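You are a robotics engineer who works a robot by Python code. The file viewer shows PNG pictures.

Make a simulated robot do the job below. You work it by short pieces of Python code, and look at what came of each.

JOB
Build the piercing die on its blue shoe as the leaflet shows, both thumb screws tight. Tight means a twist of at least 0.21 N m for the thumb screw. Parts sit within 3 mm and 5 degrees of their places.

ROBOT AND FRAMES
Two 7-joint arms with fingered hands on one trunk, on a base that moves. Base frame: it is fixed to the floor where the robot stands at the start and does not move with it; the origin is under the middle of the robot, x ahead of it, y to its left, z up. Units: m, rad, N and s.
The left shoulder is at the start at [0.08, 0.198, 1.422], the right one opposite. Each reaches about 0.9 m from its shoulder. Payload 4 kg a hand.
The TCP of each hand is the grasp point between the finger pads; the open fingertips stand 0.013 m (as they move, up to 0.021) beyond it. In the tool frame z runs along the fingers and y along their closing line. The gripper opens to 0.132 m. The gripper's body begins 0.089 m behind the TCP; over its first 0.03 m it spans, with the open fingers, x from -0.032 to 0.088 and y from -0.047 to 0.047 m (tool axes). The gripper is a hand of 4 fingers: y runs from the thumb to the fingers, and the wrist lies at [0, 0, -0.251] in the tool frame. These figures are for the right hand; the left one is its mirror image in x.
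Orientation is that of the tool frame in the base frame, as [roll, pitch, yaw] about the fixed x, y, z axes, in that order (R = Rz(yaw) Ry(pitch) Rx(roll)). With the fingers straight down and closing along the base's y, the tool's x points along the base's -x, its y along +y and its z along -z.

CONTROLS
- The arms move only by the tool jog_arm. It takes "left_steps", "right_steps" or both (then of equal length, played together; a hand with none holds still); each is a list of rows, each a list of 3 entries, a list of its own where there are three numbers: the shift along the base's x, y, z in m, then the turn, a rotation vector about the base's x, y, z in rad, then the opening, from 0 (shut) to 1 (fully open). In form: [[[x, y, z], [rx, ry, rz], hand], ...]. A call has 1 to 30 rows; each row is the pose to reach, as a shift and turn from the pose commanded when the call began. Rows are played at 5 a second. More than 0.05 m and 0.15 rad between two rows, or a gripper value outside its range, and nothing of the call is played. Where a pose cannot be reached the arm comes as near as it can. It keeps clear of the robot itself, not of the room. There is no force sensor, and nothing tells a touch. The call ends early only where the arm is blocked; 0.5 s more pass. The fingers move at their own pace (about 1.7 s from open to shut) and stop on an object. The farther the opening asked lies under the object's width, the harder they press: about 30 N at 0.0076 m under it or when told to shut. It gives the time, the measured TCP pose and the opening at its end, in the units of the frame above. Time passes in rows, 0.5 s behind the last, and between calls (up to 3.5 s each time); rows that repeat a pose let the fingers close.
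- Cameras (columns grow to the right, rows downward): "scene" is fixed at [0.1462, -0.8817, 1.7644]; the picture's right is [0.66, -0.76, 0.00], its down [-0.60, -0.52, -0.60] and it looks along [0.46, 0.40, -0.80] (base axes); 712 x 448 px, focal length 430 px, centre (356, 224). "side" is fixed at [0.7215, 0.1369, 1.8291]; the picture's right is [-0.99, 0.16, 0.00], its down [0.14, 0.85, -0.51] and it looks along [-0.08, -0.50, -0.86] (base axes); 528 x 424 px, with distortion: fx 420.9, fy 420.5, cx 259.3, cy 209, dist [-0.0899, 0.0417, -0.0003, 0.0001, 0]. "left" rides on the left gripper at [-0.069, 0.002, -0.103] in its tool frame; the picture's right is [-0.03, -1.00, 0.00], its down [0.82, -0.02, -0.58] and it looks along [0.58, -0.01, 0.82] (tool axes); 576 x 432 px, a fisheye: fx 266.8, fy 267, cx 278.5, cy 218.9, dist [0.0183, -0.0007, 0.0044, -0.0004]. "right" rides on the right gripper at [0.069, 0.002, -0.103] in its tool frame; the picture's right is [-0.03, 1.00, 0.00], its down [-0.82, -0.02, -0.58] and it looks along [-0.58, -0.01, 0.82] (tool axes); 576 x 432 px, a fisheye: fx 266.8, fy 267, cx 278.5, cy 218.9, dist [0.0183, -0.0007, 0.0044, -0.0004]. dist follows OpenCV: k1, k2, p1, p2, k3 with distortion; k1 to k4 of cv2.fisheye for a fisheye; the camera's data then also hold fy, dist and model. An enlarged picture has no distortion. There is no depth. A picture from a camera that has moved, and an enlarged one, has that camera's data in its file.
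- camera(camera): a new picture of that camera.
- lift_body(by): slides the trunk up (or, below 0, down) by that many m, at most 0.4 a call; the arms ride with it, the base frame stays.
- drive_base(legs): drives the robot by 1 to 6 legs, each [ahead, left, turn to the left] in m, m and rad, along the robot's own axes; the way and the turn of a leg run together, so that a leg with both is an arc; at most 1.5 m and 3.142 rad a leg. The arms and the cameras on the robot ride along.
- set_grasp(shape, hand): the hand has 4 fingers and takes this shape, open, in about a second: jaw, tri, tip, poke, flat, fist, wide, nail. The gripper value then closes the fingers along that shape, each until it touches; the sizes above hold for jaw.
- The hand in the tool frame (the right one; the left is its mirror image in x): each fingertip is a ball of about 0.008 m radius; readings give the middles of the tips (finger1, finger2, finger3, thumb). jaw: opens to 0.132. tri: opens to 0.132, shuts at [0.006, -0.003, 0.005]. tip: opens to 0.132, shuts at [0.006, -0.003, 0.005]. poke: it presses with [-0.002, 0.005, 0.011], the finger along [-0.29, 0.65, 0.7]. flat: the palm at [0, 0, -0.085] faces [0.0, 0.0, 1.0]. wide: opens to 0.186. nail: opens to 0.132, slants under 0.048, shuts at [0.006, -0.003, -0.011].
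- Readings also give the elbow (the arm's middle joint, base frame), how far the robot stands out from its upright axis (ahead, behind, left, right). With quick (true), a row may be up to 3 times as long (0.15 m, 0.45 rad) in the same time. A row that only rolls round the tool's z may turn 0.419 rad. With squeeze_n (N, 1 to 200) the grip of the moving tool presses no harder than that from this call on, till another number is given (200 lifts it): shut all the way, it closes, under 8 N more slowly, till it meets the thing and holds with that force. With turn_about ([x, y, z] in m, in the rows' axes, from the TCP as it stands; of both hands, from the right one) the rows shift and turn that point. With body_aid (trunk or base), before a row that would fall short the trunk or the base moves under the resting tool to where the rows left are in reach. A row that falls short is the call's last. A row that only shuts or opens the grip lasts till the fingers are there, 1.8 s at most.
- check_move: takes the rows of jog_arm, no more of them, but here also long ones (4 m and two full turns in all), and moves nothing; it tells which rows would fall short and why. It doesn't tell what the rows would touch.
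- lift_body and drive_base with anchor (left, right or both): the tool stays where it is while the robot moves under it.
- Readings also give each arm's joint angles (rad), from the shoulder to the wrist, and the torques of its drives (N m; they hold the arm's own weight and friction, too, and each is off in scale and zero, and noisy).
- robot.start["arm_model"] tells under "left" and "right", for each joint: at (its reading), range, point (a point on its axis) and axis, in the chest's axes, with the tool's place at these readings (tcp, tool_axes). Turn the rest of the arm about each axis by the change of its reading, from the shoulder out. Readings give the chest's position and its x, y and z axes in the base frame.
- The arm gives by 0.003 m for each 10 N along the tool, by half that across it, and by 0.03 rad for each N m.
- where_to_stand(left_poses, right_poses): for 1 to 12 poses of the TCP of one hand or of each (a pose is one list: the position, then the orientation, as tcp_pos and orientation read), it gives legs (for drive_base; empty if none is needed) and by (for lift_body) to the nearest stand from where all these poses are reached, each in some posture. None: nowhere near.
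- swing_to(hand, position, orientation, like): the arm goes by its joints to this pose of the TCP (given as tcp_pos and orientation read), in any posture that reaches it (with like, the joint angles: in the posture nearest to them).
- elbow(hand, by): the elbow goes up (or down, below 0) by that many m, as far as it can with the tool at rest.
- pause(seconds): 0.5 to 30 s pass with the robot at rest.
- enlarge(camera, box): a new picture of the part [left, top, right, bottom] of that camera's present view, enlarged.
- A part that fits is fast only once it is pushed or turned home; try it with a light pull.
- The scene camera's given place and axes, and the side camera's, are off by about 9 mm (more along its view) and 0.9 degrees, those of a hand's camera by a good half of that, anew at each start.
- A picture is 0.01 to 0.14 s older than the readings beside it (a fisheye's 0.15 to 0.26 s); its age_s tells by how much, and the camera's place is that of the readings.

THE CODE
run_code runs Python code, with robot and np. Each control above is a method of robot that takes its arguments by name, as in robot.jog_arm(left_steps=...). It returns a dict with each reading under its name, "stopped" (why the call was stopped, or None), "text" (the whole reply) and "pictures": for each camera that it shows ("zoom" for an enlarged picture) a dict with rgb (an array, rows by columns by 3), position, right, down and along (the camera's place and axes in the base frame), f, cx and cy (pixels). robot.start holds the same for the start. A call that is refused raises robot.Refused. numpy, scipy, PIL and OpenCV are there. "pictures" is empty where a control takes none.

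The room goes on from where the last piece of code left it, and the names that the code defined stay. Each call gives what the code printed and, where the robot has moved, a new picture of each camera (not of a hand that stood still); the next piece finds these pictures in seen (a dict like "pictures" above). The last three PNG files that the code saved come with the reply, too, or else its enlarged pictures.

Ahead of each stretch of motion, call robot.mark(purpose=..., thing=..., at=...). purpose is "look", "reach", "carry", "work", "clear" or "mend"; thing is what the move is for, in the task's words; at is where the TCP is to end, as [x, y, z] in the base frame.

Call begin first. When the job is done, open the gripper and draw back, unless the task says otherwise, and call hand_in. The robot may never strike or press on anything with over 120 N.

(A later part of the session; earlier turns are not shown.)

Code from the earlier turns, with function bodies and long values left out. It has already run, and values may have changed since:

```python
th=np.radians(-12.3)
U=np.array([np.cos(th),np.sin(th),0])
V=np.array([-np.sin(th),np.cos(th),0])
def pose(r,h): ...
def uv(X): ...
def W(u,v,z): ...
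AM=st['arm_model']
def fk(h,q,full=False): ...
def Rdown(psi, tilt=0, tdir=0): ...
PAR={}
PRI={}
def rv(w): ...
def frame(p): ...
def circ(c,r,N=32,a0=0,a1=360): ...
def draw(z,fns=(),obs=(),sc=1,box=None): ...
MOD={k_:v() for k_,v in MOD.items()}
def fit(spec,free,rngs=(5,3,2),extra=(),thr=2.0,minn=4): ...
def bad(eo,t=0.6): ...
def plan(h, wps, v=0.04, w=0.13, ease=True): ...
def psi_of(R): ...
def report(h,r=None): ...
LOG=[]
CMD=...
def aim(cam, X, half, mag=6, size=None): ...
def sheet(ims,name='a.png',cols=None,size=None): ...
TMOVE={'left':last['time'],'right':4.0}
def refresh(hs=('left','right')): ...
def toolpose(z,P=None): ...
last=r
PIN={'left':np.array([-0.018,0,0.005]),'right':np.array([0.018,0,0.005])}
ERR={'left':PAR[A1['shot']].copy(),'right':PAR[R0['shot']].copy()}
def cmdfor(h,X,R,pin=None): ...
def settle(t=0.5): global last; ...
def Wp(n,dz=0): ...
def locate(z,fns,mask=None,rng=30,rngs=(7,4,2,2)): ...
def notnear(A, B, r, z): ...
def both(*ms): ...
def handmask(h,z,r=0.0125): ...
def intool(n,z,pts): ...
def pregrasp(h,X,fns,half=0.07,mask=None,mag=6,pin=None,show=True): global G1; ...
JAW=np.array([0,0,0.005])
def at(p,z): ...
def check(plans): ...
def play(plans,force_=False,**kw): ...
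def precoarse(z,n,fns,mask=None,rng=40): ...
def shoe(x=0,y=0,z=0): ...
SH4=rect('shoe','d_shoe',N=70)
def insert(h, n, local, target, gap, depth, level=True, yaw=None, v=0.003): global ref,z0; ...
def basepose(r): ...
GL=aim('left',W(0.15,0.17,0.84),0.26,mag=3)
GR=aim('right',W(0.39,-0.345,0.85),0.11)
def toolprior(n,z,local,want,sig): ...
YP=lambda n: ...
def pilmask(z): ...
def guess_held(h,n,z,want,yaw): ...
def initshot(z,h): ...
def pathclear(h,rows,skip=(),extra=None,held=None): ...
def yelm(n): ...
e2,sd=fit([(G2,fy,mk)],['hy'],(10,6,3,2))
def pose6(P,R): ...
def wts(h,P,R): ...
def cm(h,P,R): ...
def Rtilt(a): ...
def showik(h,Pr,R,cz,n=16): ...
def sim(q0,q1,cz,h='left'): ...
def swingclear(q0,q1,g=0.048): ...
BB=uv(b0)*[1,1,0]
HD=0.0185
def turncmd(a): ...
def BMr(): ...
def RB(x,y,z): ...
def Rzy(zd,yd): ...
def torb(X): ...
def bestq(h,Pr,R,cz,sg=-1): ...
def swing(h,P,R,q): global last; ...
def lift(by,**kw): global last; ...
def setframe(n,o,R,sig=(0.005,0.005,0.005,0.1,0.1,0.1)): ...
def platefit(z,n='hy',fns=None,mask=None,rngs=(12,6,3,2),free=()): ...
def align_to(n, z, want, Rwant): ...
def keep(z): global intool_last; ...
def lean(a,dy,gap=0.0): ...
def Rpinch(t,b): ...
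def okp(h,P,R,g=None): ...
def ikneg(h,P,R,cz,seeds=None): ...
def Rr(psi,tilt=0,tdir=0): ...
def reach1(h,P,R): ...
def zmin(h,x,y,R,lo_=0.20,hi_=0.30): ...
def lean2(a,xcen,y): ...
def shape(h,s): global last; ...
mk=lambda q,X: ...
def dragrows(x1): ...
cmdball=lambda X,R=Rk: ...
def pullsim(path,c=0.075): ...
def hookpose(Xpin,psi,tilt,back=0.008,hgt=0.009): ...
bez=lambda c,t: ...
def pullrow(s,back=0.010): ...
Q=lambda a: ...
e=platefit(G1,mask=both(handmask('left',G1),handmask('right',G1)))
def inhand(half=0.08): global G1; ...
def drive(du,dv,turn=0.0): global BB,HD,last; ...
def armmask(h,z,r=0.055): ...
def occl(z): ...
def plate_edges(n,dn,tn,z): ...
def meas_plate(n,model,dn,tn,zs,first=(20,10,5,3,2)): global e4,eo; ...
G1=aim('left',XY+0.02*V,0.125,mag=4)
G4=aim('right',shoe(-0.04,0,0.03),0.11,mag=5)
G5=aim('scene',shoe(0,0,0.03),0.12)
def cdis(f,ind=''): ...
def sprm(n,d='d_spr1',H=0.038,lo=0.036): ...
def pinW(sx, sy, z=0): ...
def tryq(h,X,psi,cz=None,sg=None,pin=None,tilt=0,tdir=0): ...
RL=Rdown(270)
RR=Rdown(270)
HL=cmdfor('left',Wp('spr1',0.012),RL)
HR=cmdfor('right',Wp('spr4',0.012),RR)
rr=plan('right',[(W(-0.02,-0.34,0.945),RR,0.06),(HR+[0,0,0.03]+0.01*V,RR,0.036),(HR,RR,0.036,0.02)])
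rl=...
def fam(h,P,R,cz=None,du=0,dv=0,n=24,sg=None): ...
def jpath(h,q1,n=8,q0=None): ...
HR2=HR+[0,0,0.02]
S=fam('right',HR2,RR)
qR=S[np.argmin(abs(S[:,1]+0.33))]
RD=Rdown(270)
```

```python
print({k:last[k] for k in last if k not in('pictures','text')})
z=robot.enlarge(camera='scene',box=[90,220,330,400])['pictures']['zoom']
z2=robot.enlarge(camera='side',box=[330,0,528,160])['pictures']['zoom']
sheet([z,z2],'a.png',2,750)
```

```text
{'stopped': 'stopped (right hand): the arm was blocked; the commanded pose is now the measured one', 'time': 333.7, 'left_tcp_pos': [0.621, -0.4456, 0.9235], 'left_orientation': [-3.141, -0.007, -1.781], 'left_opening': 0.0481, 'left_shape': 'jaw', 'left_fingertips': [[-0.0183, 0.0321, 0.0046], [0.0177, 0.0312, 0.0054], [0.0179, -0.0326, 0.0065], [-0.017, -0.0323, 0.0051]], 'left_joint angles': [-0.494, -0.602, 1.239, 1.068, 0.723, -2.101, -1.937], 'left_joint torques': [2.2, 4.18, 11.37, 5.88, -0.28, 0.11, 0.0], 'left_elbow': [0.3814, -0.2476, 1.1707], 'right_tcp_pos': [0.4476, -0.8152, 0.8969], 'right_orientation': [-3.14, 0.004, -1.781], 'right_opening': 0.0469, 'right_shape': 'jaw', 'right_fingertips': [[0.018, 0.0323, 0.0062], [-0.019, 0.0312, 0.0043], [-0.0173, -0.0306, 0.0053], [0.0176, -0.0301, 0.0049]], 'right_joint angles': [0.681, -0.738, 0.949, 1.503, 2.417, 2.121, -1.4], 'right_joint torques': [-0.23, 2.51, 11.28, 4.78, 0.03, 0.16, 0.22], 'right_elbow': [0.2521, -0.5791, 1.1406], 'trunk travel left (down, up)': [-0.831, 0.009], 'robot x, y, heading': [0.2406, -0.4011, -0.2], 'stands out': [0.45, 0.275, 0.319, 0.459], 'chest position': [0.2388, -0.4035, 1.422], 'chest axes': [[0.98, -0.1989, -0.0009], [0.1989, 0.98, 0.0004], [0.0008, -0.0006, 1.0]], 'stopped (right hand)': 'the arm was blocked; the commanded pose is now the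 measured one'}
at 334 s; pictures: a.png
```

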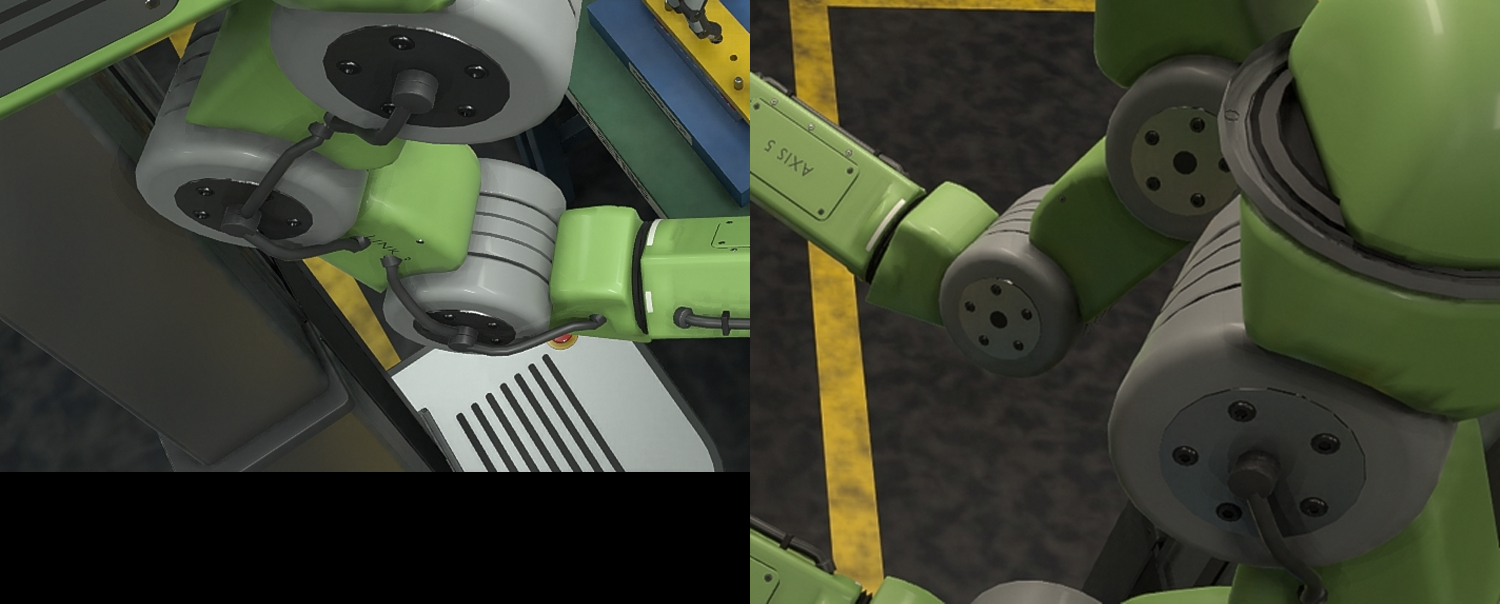

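```python
def drive_a(du,dv,anchor,turn=0.0):
    global last,BB,HD
    x0=np.array(last['robot x, y, heading']); b0,h0=basepose(last); Rb=rv([0,0,h0]); l=Rb.T@(du*U+dv*V)
    p0={h:pose(last,h) for h in CMD}
    r=robot.drive_base(legs=[[float(l[0]),float(l[1]),float(turn)]],anchor=anchor); last=r
    x1=np.array(r['robot x, y, heading']); b1,h1=basepose(r); Q=rv([0,0,h1-h0])
    print('moved',uv(np.r_[x1[:2],0])-uv(np.r_[x0[:2],0]),'turn',round(h1-h0,4),r['stopped'])
    for h in CMD:
        if anchor not in(h,'both'): CMD[h]=(np.r_[x1[:2],0]+Q@(CMD[h][0]-np.r_[x0[:2],0]),Q@CMD[h][1],CMD[h][2])
        TMOVE[h]=r['time']; report(h)
    BB=uv(np.r_[x1[:2],0]); HD=h1-th
    LOG.append((r['time'],dict(CMD),{k:v for k,v in r.items() if k!='pictures'}))
    if r['stopped']: raise RuntimeError(r['stopped'])
CMD['left']=CMD['left'][:2]+(0.048,); CMD['right']=CMD['right'][:2]+(0.047,)
robot.mark(purpose='mend',thing='orange spring at the corner',at=[float(x) for x in CMD['right'][0]])
drive_a(-0.07,0,'both')
print(BB,HD,last['right_elbow'])
```

```text
moved [-0.0715 -0.0018  0.    ] turn 0.0 None
left t 335.9 cmd [0.0304 0.0024 0.9238] psi 270.3 read-cmd mm [-0.9 -0.4 -1.3] rot [0. 0. 0.] open 0.0481 chest z 1.421
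   q [-0.415, -0.307, 1.131, 0.869, 0.712, -2.08, -2.028] tau [1.88, 6.72, 12.4, 6.25, -0.25, 0.0, 0.04]
right t 335.9 cmd [-0.0605 -0.3955  0.8969] psi 270.3 read-cmd mm [ 0.9 -1.1 -0.3] rot [ 0.     0.002 -0.001] open 0.0469 chest z 1.421
   q [0.546, -0.517, 0.918, 1.332, 2.398, 2.152, -1.283] tau [-0.74, 6.7, 12.72, 4.81, 0.13, 0.17, 0.12]
[-0.4225 -0.0367  0.    ] 0.014436195198232887 [0.2198, -0.6058, 1.1389]
at 336 s; pictures: scene, side
```

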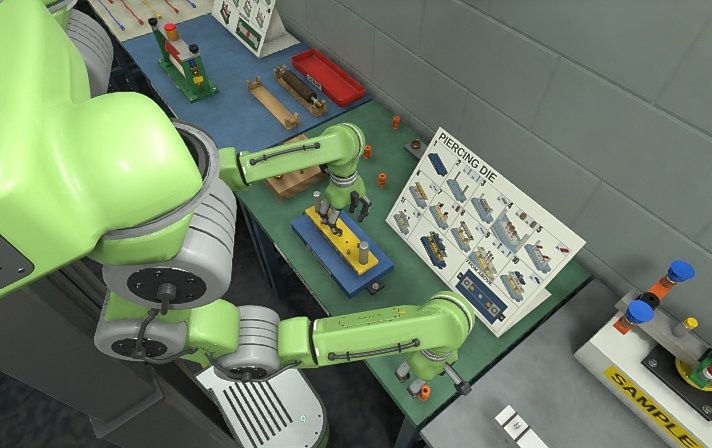

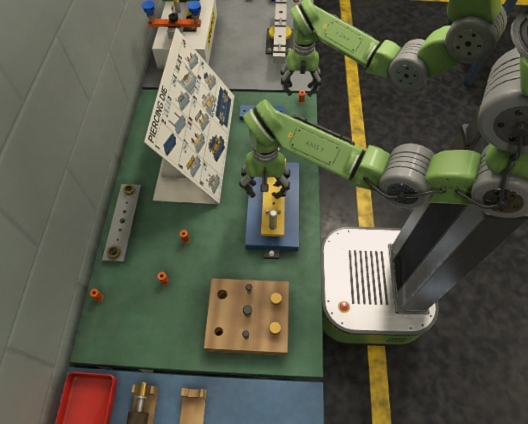

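```python
refresh()
GR=aim('right',Wp('spr4',-0.012),0.045)
e2=locate(GR,MOD['spr4'],handmask('right',GR),rng=120); ERR['right']=PAR[GR['shot']].copy()
GL=aim('left',shoe(0,0,0.035),0.13,mag=3)
YS=yelm('yelS')+YP('yelS')
mL=both(handmask('left',GL),pilmask(GL))
e=locate(GL,YS,mL,rng=30); ERR['left']=PAR[GL['shot']].copy()
sheet([draw(GR,MOD['spr4'],e2),draw(GL,YS+SH4,e)],'a.png',2,900)
```

```text
locate ('right', 335.9) [-2.3 -0.2 -8.7 -1.6 -0.2  0.2] sd [1.5 1.2 3.  0.1 0.1 0.3] n 119 med 0.44 coarse [ 40 -21]
locate ('left', 335.9) [-1.4 -0.1  2.  -2.6 -0.2 -0.5] sd [0.8 1.8 0.5 0.1 0.  0.1] n 181 med 0.33 coarse [-2  1]
at 336 s; pictures: a.png
```

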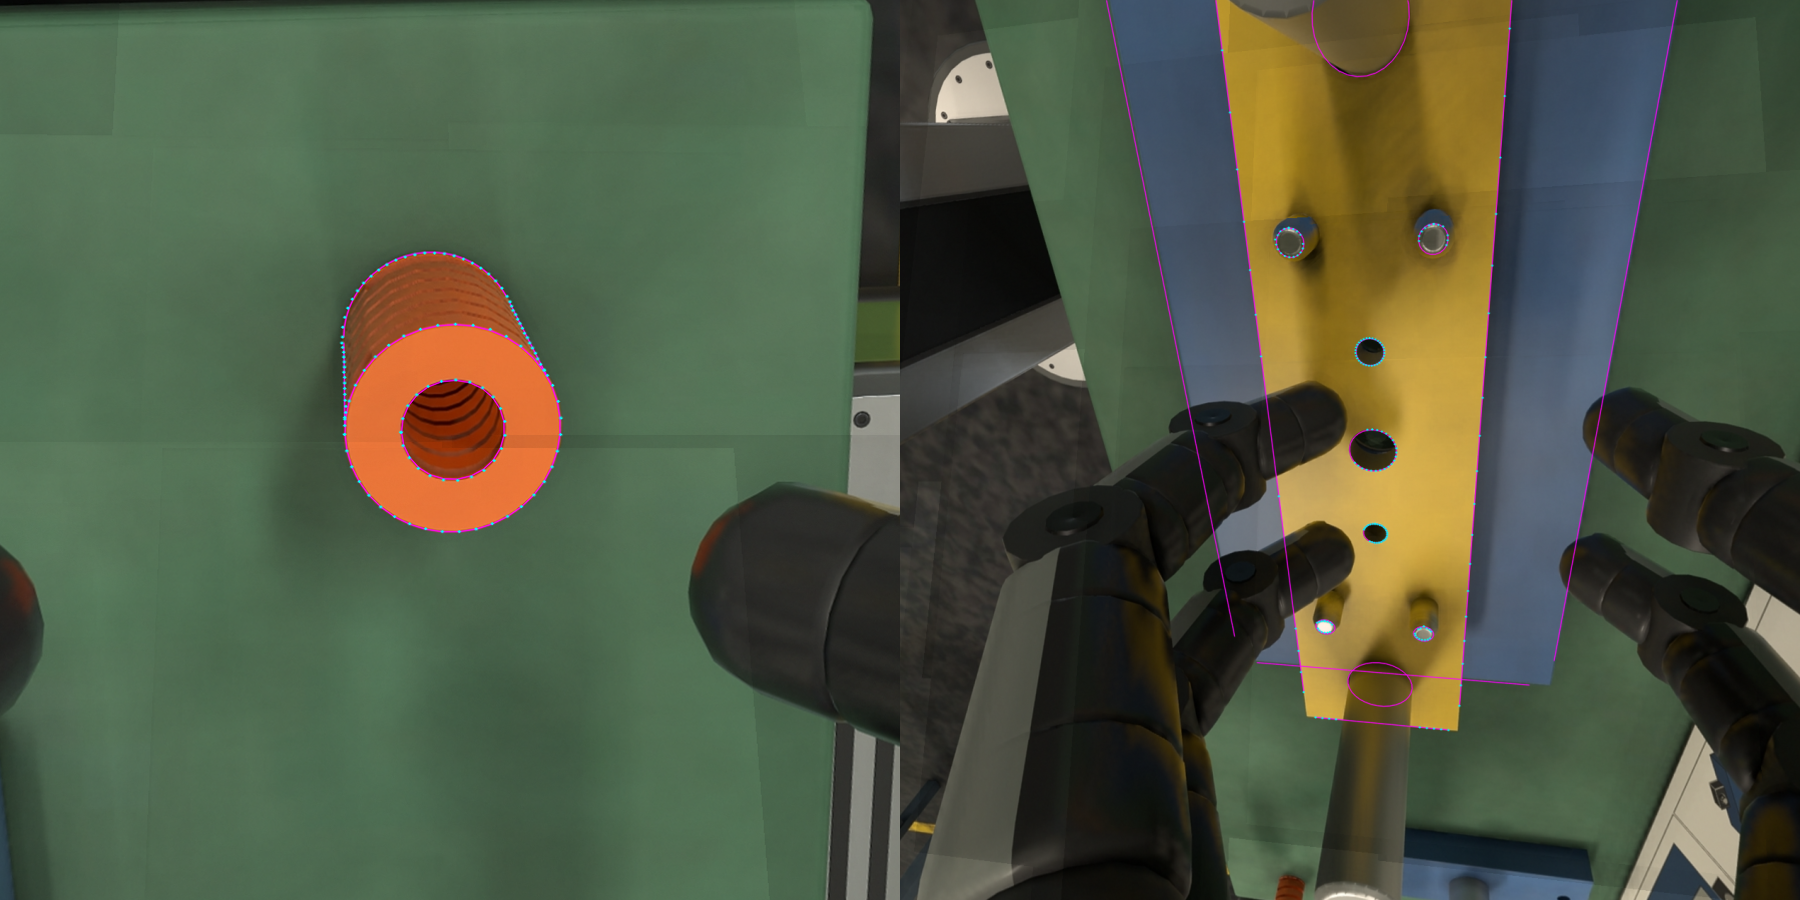

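```python
PG=cmdfor('right',Wp('spr4',-0.008),RR)
rr=plan('right',[(PG+[0,0,0.022],RR,0.036,0.012),(PG,RR,0.036,0.008)])
WL=W(0.15,0.095,0.92)
rl=plan('left',[(W(0.08,0.02,0.94),RL,0.04),(WL,RL,0.036)],v=0.035)
pathclear('left',rl); print(len(rr),len(rl))
robot.mark(purpose='reach',thing='orange spring at the corner',at=[float(x) for x in PG])
play({'left':rl,'right':rr})
e2,dR=pregrasp('right',Wp('spr4',-0.008),MOD['spr4'],half=0.04)
```

```text
{'pB': (29, 3)} rows 6
6 6
left t 337.7 cmd [0.15  0.095 0.92 ] psi 270.0 read-cmd mm [-1.  -0.6 -1.1] rot [ 0.001 -0.004  0.005] open 0.0361 chest z 1.4225
   q [-0.15, 0.173, 0.822, 0.618, 0.642, -1.962, -2.36] tau [1.86, 11.76, 12.43, 6.0, -0.34, 0.16, -0.01]
right t 337.7 cmd [-0.0689 -0.3997  0.8559] psi 270.0 read-cmd mm [ 1.2 -1.   0.6] rot [ 0.004 -0.002  0.003] open 0.036 chest z 1.4225
   q [0.572, -0.482, 0.808, 1.306, 2.485, 1.997, -1.222] tau [-1.8, 7.68, 11.53, 4.23, 0.07, 0.17, 0.24]
locate ('right', 337.7) [-2.5  0.2 -8.6 -0.1 -1.  -0.2] sd [1.2 0.9 3.  0.1 0.1 0.1] n 120 med 0.41 coarse [21  6]
target - pinch (tool) mm [-0.4  1.5 -0.4]
at 338 s; pictures: scene, right, left, side, a.png
```

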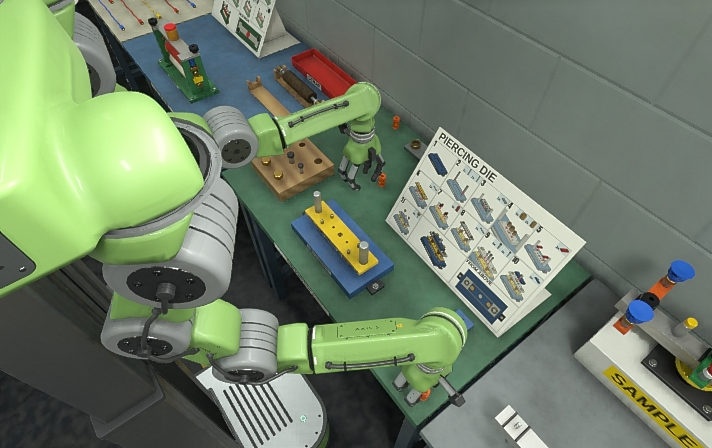

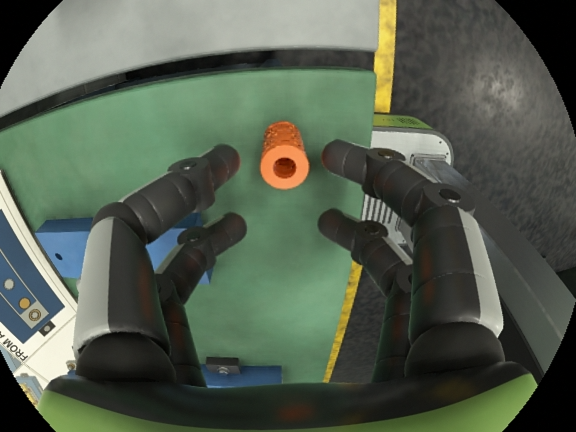

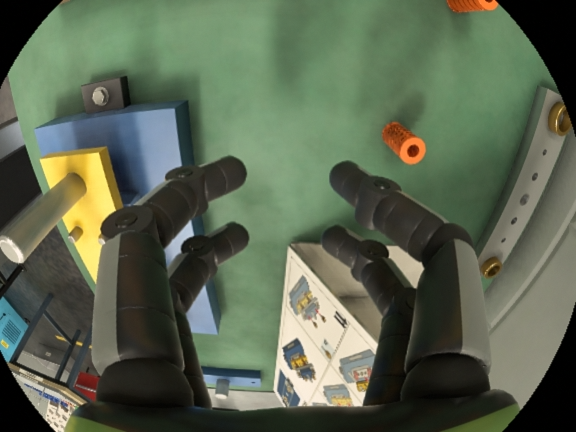

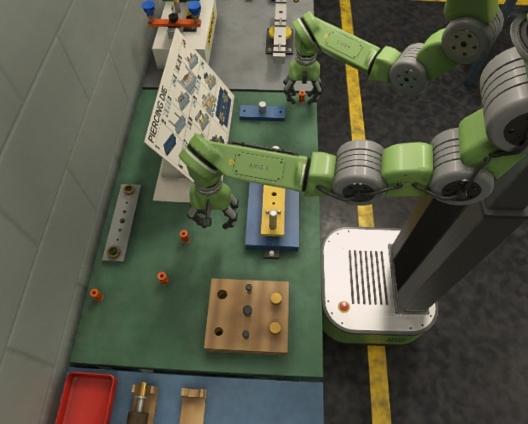

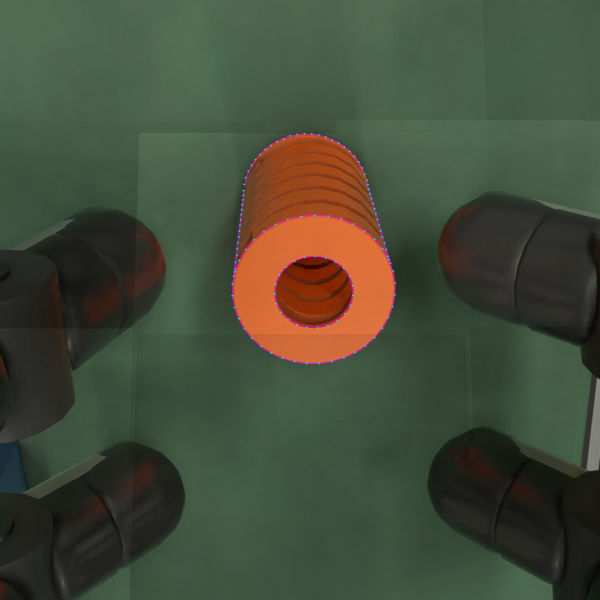

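```python
for t,c,r in LOG:
    if 76<t<146: print(t,{h[0]:(round(c[h][2],4),r[h+'_opening'],round(c[h][0][2],4)) for h in c})
```

```text
76.2 {'l': (np.float64(0.034), 0.0341, np.float64(0.9345)), 'r': (0.068, 0.0675, np.float64(1.0))}
78.0 {'l': (np.float64(0.034), 0.0341, np.float64(0.8845)), 'r': (0.068, 0.0675, np.float64(0.95))}
79.1 {'l': (np.float64(0.034), 0.0341, np.float64(0.8526)), 'r': (0.068, 0.0675, np.float64(0.95))}
80.5 {'l': (np.float64(0.034), 0.0341, np.float64(0.841)), 'r': (0.068, 0.0675, np.float64(0.95))}
81.9 {'l': (np.float64(0.0), 0.0189, np.float64(0.841)), 'r': (0.068, 0.0675, np.float64(0.95))}
85.8 {'l': (np.float64(0.0), 0.0189, np.float64(0.8922)), 'r': (0.068, 0.0675, np.float64(0.95))}
88.0 {'l': (np.float64(0.0), 0.0189, np.float64(0.879)), 'r': (0.068, 0.0675, np.float64(0.95))}
90.2 {'l': (np.float64(0.032), 0.0313, np.float64(0.879)), 'r': (0.068, 0.0675, np.float64(0.95))}
92.0 {'l': (np.float64(0.032), 0.0317, np.float64(0.937)), 'r': (0.068, 0.0675, np.float64(1.008))}
96.2 {'l': (np.float64(0.032), 0.0317, np.float64(1.005)), 'r': (0.028, 0.0268, np.float64(1.125))}
97.6 {'l': (np.float64(0.032), 0.0317, np.float64(1.005)), 'r': (0.028, 0.0268, np.float64(1.125))}
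100.9 {'l': (np.float64(0.032), 0.0317, np.float64(1.005)), 'r': (0.027, 0.026, np.float64(0.941))}
104.5 {'l': (np.float64(0.032), 0.0317, np.float64(1.005)), 'r': (0.027, 0.026, np.float64(0.861))}
106.5 {'l': (np.float64(0.032), 0.0317, np.float64(1.005)), 'r': (0.027, 0.026, np.float64(0.8419))}
108.0 {'l': (np.float64(0.032), 0.0317, np.float64(1.005)), 'r': (0.027, 0.026, np.float64(0.8407))}
109.5 {'l': (np.float64(0.032), 0.0317, np.float64(1.005)), 'r': (0.0, 0.0058, np.float64(0.8407))}
111.3 {'l': (np.float64(0.032), 0.0317, np.float64(1.005)), 'r': (0.0, 0.0056, np.float64(0.8557))}
117.4 {'l': (np.float64(0.032), 0.0317, np.float64(1.005)), 'r': (0.0, 0.0055, np.float64(0.8926))}
119.9 {'l': (np.float64(0.032), 0.0317, np.float64(1.005)), 'r': (0.0, 0.0055, np.float64(0.8753))}
121.9 {'l': (np.float64(0.032), 0.0317, np.float64(1.005)), 'r': (0.027, 0.0314, np.float64(0.8753))}
127.2 {'l': (np.float64(0.032), 0.0317, np.float64(1.005)), 'r': (np.float64(0.027), 0.0282, np.float64(0.9405))}
128.0 {'l': (np.float64(0.032), 0.0317, np.float64(0.997)), 'r': (np.float64(0.027), 0.0282, np.float64(0.9325))}
130.2 {'l': (np.float64(0.032), 0.0317, np.float64(0.997)), 'r': (np.float64(0.027), 0.0282, np.float64(0.8605))}
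133.3 {'l': (np.float64(0.032), 0.0317, np.float64(0.997)), 'r': (np.float64(0.027), 0.0282, np.float64(0.8488))}
134.2 {'l': (np.float64(0.032), 0.0317, np.float64(0.997)), 'r': (np.float64(0.027), 0.0282, np.float64(0.8398))}
136.0 {'l': (np.float64(0.032), 0.0317, np.float64(0.997)), 'r': (np.float64(0.0), 0.0086, np.float64(0.8398))}
142.5 {'l': (np.float64(0.032), 0.0317, np.float64(0.997)), 'r': (np.float64(0.0), 0.0076, np.float64(0.8906))}
144.8 {'l': (np.float64(0.032), 0.0317, np.float64(0.997)), 'r': (np.float64(0.0), 0.0076, np.float64(0.8768))}
at 338 s; pictures: none, as the robot has not moved
```

```python
robot.mark(purpose='reach',thing='orange spring at the corner',at=[float(x) for x in CMD['right'][0]+dR])
P=CMD['right'][0]+dR*[1,1,0]
play({'right':[(P,RR,0.030),(P,RR,0.0),(P,RR,0.0)]},squeeze_n=15)
print(last['right_fingertips'])
```

```text
right t 340.8 cmd [-0.0704 -0.3993  0.8559] psi 270.0 read-cmd mm [ 1.2  0.2 -0. ] rot [ 0.004 -0.002  0.003] open 0.0103 chest z 1.4217
   q [0.572, -0.49, 0.81, 1.312, 2.485, 1.997, -1.222] tau [-1.29, 7.6, 11.84, 4.61, 0.06, 0.18, 0.16]
[[0.0177, 0.0153, 0.0043], [-0.0176, 0.0044, 0.0048], [-0.0181, -0.0056, 0.0047], [0.0183, -0.0137, 0.0032]]
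at 341 s; pictures: scene, right, side
```

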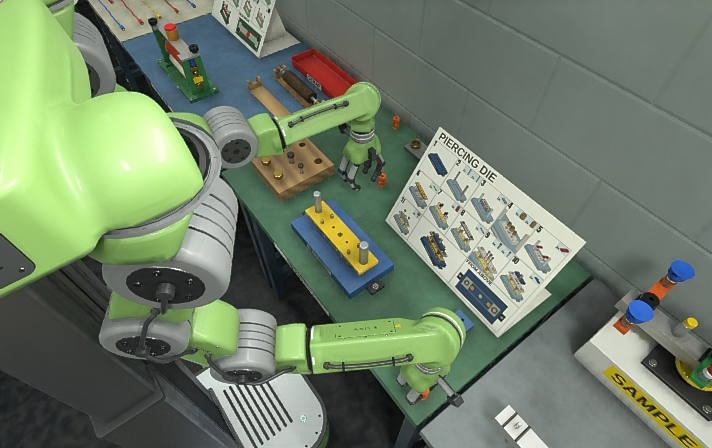

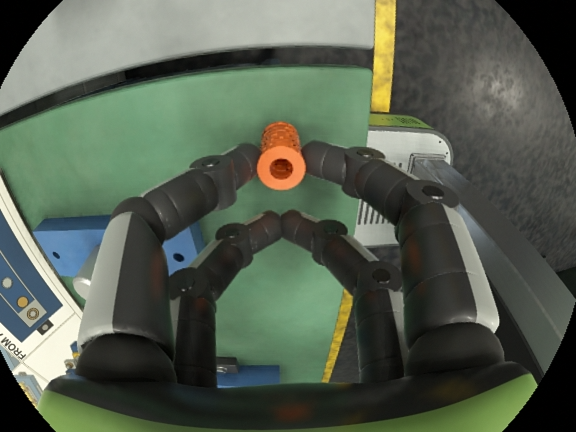

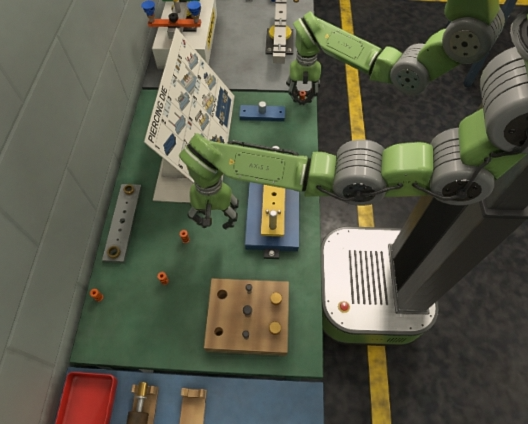

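```python
SH=0.038
def sprheld(h):
    return np.array([[PIN[h][0],0,z,0.0099] for z in(0.005,0.015,0.025)])
def meas_spr(h,tgt,n='hs',extra=None,depth=0.008,others=()):
    global G4,G5
    settle(); refresh([h])
    G4=aim(h,shoe(0,0,0.035),0.125,mag=3); initshot(G4,h)
    p,R=toolpose(G4); top=p+R@(PIN[h]-[0,0,depth])
    ms=[handmask(h,G4),pilmask(G4),notnear(top,top-[0,0,0.03],0.013,G4)]+[notnear(o+[0,0,0.005],o+[0,0,0.034],0.0135,G4) for o in others]
    m=both(*ms)
    e=locate(G4,YS+SH4,m,rng=30); ERR[h]=PAR[G4['shot']].copy()
    G5=aim(h,top-[0,0,0.02],0.04)
    guess_held(h,n,G5,PIN[h]-[0,0,depth],0); PRI[n]=(PRI[n][0],np.array([0.004,0.004,0.004,1e-4,0.1,0.1]))
    M=sprm(n); precoarse(G5,n,M[:2],rng=40)
    tp=toolprior(n,G5,(0,0,0),PIN[h]-[0,0,depth],[0.002,0.002,0.001])
    hm=both(*[notnear(p+R@(np.array(f)+[0,np.sign(f[1])*0.003,0]),p+R@(np.array(f)+[0,np.sign(f[1])*0.018,-0.014]),0.009,G5) for f in last[h+'_fingertips']])
    eo,sd=fit([(G5,M[:2]),(G5,M[2:],hm)],[n],(12,6,3,2,2),extra=[tp])
    o,Rn=frame(PAR[n]); b=o+Rn@[0,0,-SH]
    print('held top in tool',np.round(intool(n,G5,[(0,0,0)])*1000,1),'tilt',PAR[n][4:],'sd',np.round(sd[n]*1000,2),bad(eo))
    print('bottom - pin base mm',np.round((uv(b)-uv(tgt))*1000,2))
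    sheet([draw(G4,YS+SH4,e),draw(G5,M+[circ(tgt+[0,0,0.012],0.003),circ(tgt,0.0044)],eo)],'a.png',2,750)
TD=pinW(-1,-1); HD_=cmdfor('right',TD+[0,0,0.012+0.006+SH-0.008],RR)
p=CMD['right'][0]
rr=plan('right',[(p+[0,0,0.04],None,None,0.02),(W(-0.05,-0.30,0.965),None,None),(W(-0.03,-0.17,0.99),None,None),(at(HD_,0.985)-0.012*U-0.01*V,None,None,0.03),(at(HD_,0.965),None,None,0.02),(HD_,None,None,0.012)],v=0.035)
pathclear('right',rr,held=sprheld('right')); print(check({'right':rr}))
```

```text
{'pA': (9, 12)} rows 18
(True, 'every row is in reach')
at 341 s; pictures: scene, side
```

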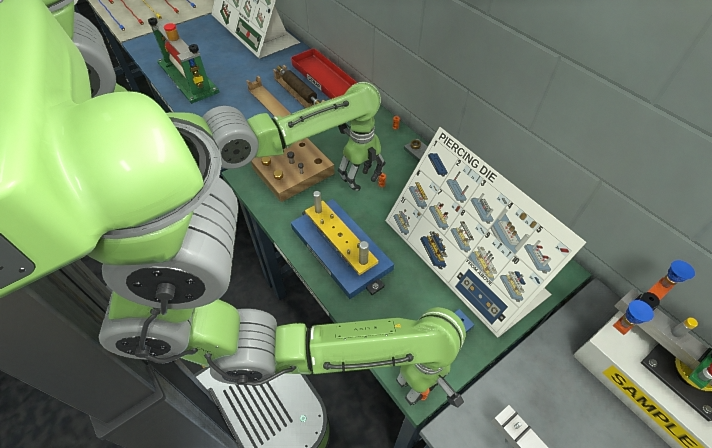

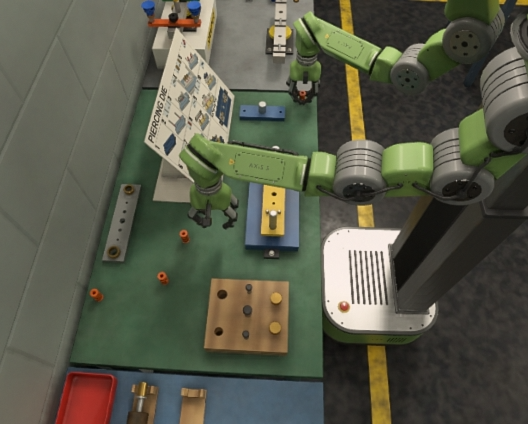

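```python
rr=plan('right',[(p+[0,0,0.03]+0.005*U,None,None,0.02),(W(-0.025,-0.365,0.925),None,None),(W(-0.005,-0.27,0.96),None,None),(W(-0.03,-0.16,0.992),None,None),(at(HD_,0.99)-0.022*U-0.008*V,None,None,0.03),(at(HD_,0.965),None,None,0.02),(HD_,None,None,0.012)],v=0.035)
pathclear('right',rr,held=sprheld('right'))
robot.mark(purpose='carry',thing='orange spring',at=[float(x) for x in HD_])
play({'right':rr})
meas_spr('right',TD)
```

```text
{'pA': (17, 13)} rows 19
right t 345.0 cmd [-0.0096 -0.0444  0.9392] psi 270.0 read-cmd mm [ 0.9  0.1 -1.1] rot [0.002 0.    0.003] open 0.0103 chest z 1.4217
   q [-0.506, -0.241, 0.773, 1.349, 2.232, 2.4, -0.393] tau [-1.25, 10.56, 13.32, 4.85, 0.11, 0.1, 0.21]
locate ('right', 345.0) [ 2.6  3.  -0.  -0.4 -0.6  1.5] sd [0.6 0.9 0.5 0.1 0.1 0.1] n 153 med 0.31 coarse [-4 -8]
held top in tool [[16.9  0.  -4. ]] tilt [0.0094 0.0087] sd [0.02 0.07 0.16 0.1  1.28 1.01] [('right1', 0.9), ('right0', 0.8), ('right1', 0.7)]
bottom - pin base mm [-0.52  1.73 20.6 ]
at 346 s; pictures: scene, right, side, a.png
```

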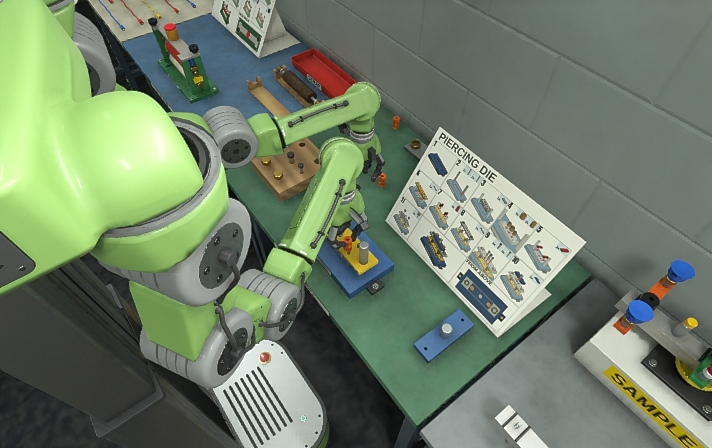

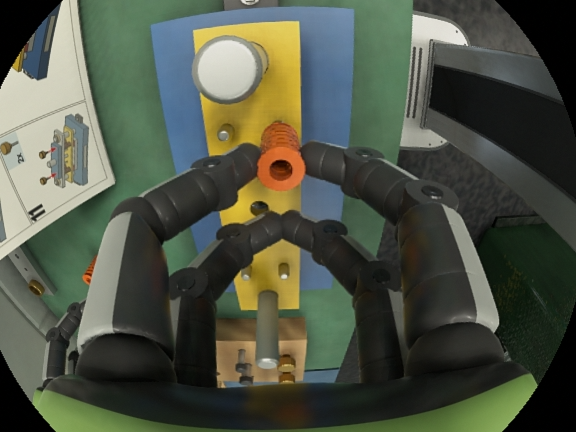

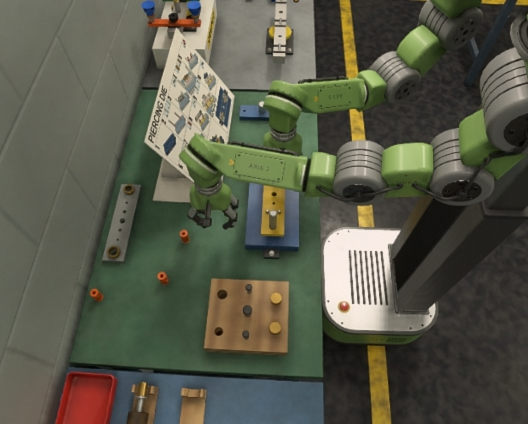

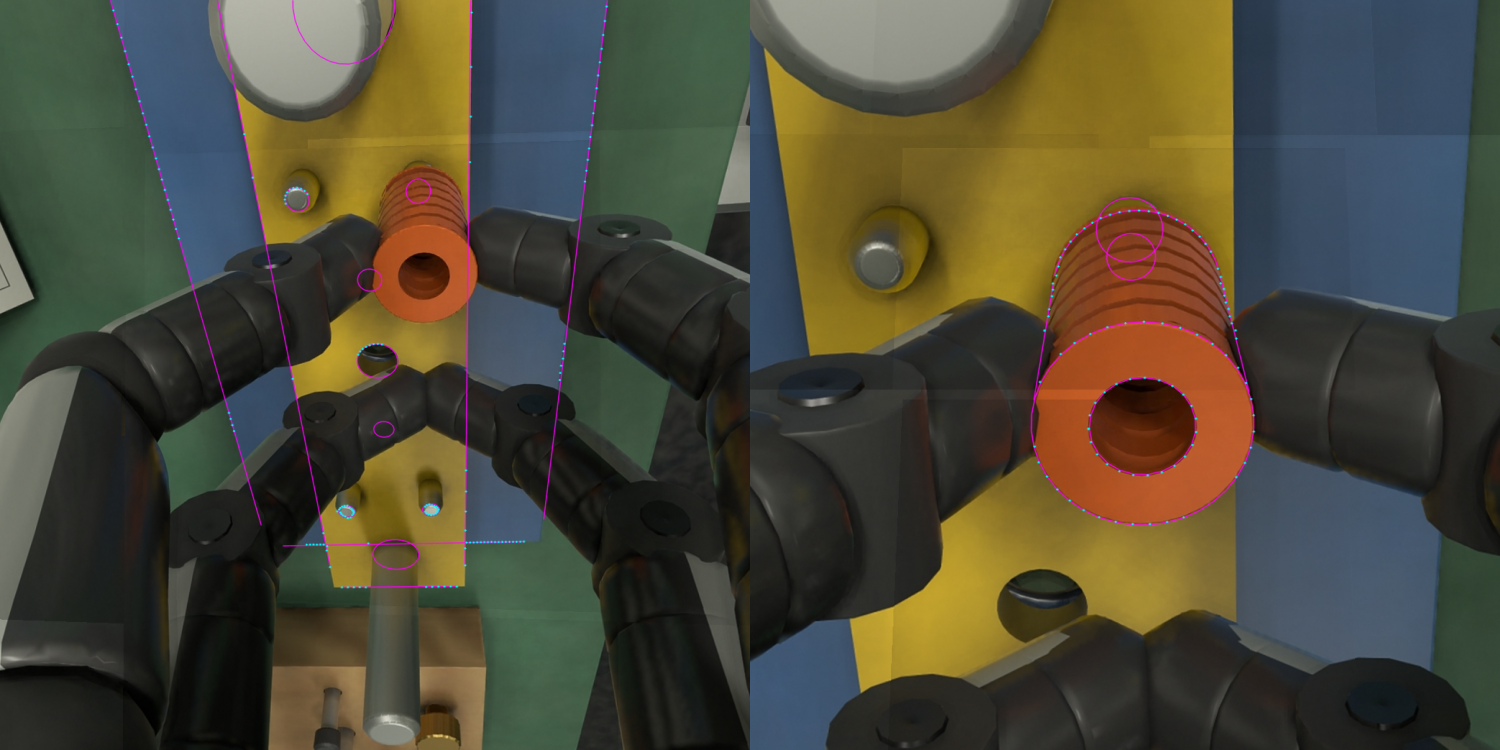

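```python
robot.mark(purpose='carry',thing='orange spring',at=[float(x) for x in CMD['right'][0]-[0,0,0.0206]])
insert('right','hs',(0,0,-SH),TD,0.015,0.0003)
meas_spr('right',TD)
```

```text
right t 347.7 cmd [-0.0093 -0.0458  0.9181] psi 270.0 read-cmd mm [0.6 0.3 1.1] rot [-0.001  0.    -0.   ] open 0.0104 chest z 1.4234
   q [-0.513, -0.223, 0.71, 1.351, 2.272, 2.32, -0.328] tau [-1.97, 9.43, 11.33, 4.04, 0.19, 0.25, 0.23]
fk moved [  0.2  -1.2 -19.5] cmd dz -21.1 F [ 0.5 -1.4  3.8]
locate ('right', 347.7) [-0.3  6.1 -3.8 -0.8 -1.3  3.2] sd [0.6 1.  0.5 0.1 0.1 0.1] n 171 med 0.43 coarse [-1 -2]
held top in tool [[16.7  0.1 -3.6]] tilt [ 0.0162 -0.0039] sd [0.02 0.08 0.17 0.1  1.79 0.99] [('right0', 0.9), ('right1', 0.6), ('right2', 1.0)]
bottom - pin base mm [-0.21  0.02  1.17]
at 348 s; pictures: scene, right, side, a.png
```

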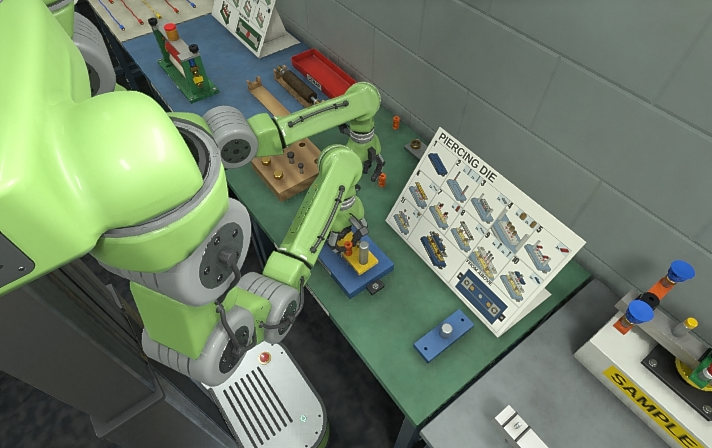

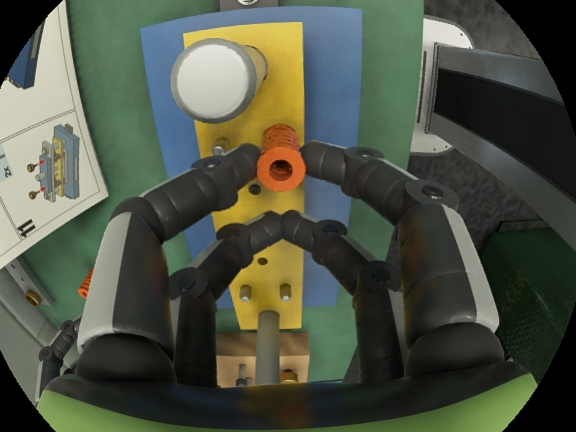

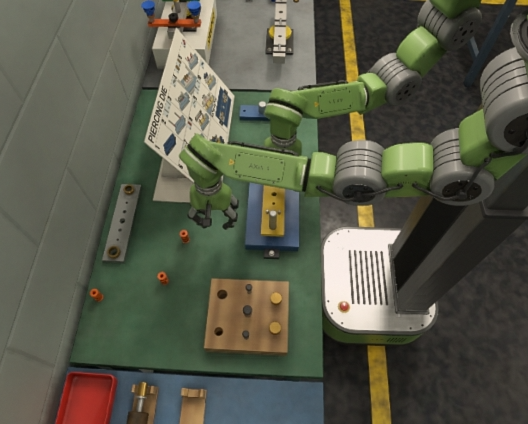

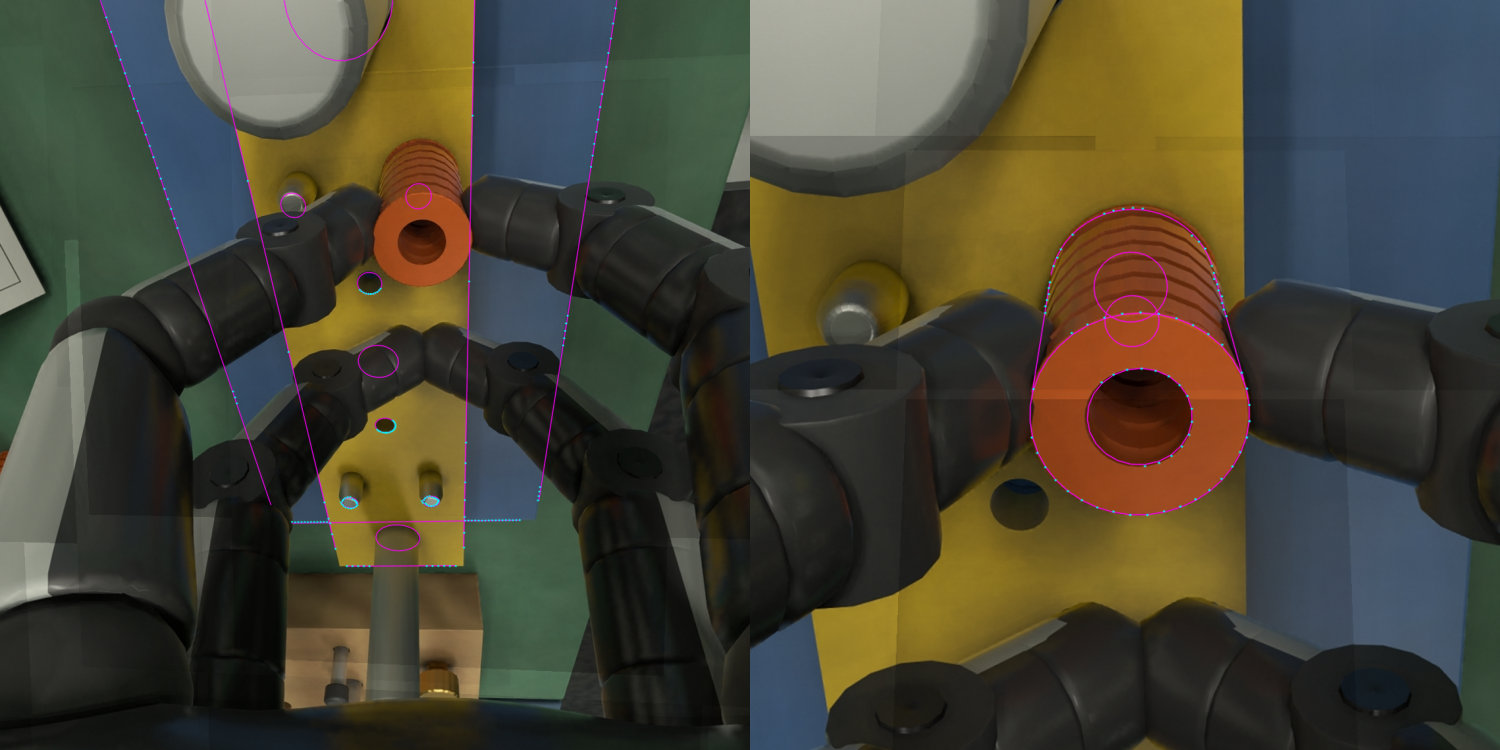

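```python
def feas(h,X,psi,bu,bv,cz,pin=None,tilt=0,tdir=0,sg=None):
    R=Rdown(psi,tilt,tdir); P=cmdfor(h,X,R,pin)
    S=fam(h,P,R,cz,bu-BB[0],bv-BB[1],sg=sg)
    if len(S)==0: return None
    lo,hi=np.array(AM[h]['range']).T; mg=np.minimum(S-lo,hi-S).min(1); i=mg.argmax()
    return 'm%.2f q%s j2[%.2f..%.2f]'%(mg[i],np.round(S[i],2),S[:,1].min(),S[:,1].max())
for bu,bv in((-0.26,0.0),(-0.23,0.02)):
  print('stand',bu,bv)
  for cz in(1.42,1.33,1.25):
    print(' cz',cz)
    for nm,X,psi,pin in[('spr1',Wp('spr1',-0.008),270,None),('spr2',Wp('spr2',-0.008),325,None),('spr3',Wp('spr3',-0.008),360,None),('spr3',Wp('spr3',-0.008),450,None),('B',pinW(1,-1,0.09),270,None),('A',pinW(1,1,0.09),325,None),('C',pinW(-1,1,0.09),395,None),('gry',Wp('gry',-0.005),450,JAW),('gryP',shoe(0,0,0.13),270,JAW)]:
        print('   ',nm,psi,feas('left',X,psi,bu,bv,cz,pin))
```

```text
stand -0.26 0.0
 cz 1.42
    spr1 270 m0.79 q[-0.26  0.12  0.34  1.19  0.68 -2.03 -2.22] j2[-0.09..0.47]
    spr2 325 m0.80 q[ 0.03  0.26  0.34  0.98  0.62 -1.93 -1.6 ] j2[0.12..0.61]
    spr3 360 None
    spr3 450 None
    B 270 m0.28 q[-0.77 -0.87  1.08  1.74  1.01 -2.54 -1.37] j2[-1.15..-0.66]
    A 325 m0.35 q[-0.63 -0.8   1.15  1.59  0.99 -2.52 -0.57] j2[-1.08..-0.59]
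    C 395 m0.40 q[-0.87 -0.59  1.21  1.29  0.96 -2.46  0.85] j2[-0.80..-0.38]
    gry 450 None
    gryP 270 m0.35 q[-0.84 -0.8   1.21  1.52  0.99 -2.5  -1.33] j2[-1.08..-0.59]
 cz 1.33
    spr1 270 m0.58 q[-0.26 -0.16  1.07  0.84  0.76 -2.18 -2.13] j2[-0.23..0.54]
    spr2 325 m0.72 q[ 0.03  0.05  0.92  0.76  0.74 -2.14 -1.49] j2[0.05..0.61]
    spr3 360 None
    spr3 450 None
    B 270 m0.00 q[-0.77 -1.15  1.59  1.61  1.24 -2.81 -1.14] j2[-1.15..-1.15]
    A 325 m0.02 q[-0.63 -1.01  1.61  1.46  1.28 -2.84 -0.28] j2[-1.01..-1.01]
    C 395 m0.01 q[-0.87 -0.73  1.65  1.1   1.17 -2.73  1.07] j2[-0.73..-0.73]
    gry 450 None
    gryP 270 None
 cz 1.25
    spr1 270 m0.34 q[-0.26 -0.16  1.21  0.89  1.   -2.52 -1.89] j2[-0.23..-0.02]
    spr2 325 m0.39 q[ 0.03  0.05  1.06  0.81  0.96 -2.47 -1.26] j2[-0.02..0.19]
    spr3 360 None
    spr3 450 m0.32 q[ 0.15  1.18  0.    0.36  0.59 -1.86  0.43] j2[1.18..1.46]
    B 270 None
    A 325 None
    C 395 None
    gry 450 m0.40 q[-0.23  1.04  0.1   0.43  0.61 -1.9   0.82] j2[1.04..1.53]
    gryP 270 None
stand -0.23 0.02
 cz 1.42
    spr1 270 m0.83 q[-0.33 -0.02  0.49  1.19  0.68 -2.03 -2.15] j2[-0.23..0.40]
    spr2 325 m0.91 q[-0.01  0.05  0.59  0.94  0.63 -1.93 -1.56] j2[-0.02..0.47]
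    spr3 360 None
    spr3 450 None
    B 270 m0.28 q[-0.92 -0.87  1.05  1.78  1.02 -2.55 -1.21] j2[-1.15..-0.66]
    A 325 m0.31 q[-0.76 -0.8   1.09  1.67  1.03 -2.55 -0.4 ] j2[-1.15..-0.59]
    C 395 m0.38 q[-0.97 -0.59  1.19  1.31  0.97 -2.48  0.97] j2[-0.80..-0.38]
    gry 450 None
    gryP 270 m0.34 q[-0.97 -0.8   1.19  1.55  1.   -2.52 -1.19] j2[-1.08..-0.59]
 cz 1.33
    spr1 270 m0.60 q[-0.33 -0.23  1.02  1.01  0.82 -2.26 -2.01] j2[-0.38..0.47]
    spr2 325 m0.66 q[-0.01 -0.09  0.97  0.89  0.78 -2.21 -1.41] j2[-0.16..0.54]
    spr3 360 None
    spr3 450 m0.39 q[ 0.13  0.96 -0.07  0.63  0.58 -1.85  0.44] j2[0.89..1.11]
    B 270 m0.00 q[-0.92 -1.15  1.56  1.65  1.28 -2.85 -0.95] j2[-1.15..-1.15]
    A 325 m0.03 q[-0.76 -1.08  1.63  1.49  1.23 -2.79 -0.2 ] j2[-1.08..-1.08]
    C 395 m0.03 q[-0.98 -0.73  1.63  1.13  1.21 -2.77  1.21] j2[-0.73..-0.73]
    gry 450 m0.43 q[-0.27  0.96 -0.03  0.5   0.53 -1.72  0.78] j2[0.96..1.39]
    gryP 270 m0.00 q[-0.97 -1.01  1.66  1.41  1.26 -2.82 -0.93] j2[-1.01..-1.01]
 cz 1.25
    spr1 270 m0.32 q[-0.33 -0.31  1.34  0.9   0.98 -2.5  -1.84] j2[-0.38..-0.16]
    spr2 325 m0.33 q[-0.01 -0.16  1.33  0.71  0.9  -2.39 -1.28] j2[-0.16..0.05]
    spr3 360 m0.57 q[ 0.1   0.96  0.12  0.6   0.71 -2.08 -0.97] j2[0.96..1.18]
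    spr3 450 m0.63 q[ 0.13  0.82  0.26  0.67  0.76 -2.18  0.62] j2[0.82..1.11]
    B 270 None
    A 325 None
    C 395 None
    gry 450 m0.65 q[-0.27  0.82  0.19  0.7   0.73 -2.13  0.99] j2[0.75..1.11]
    gryP 270 None
at 348 s; pictures: none, as the robot has not moved
```

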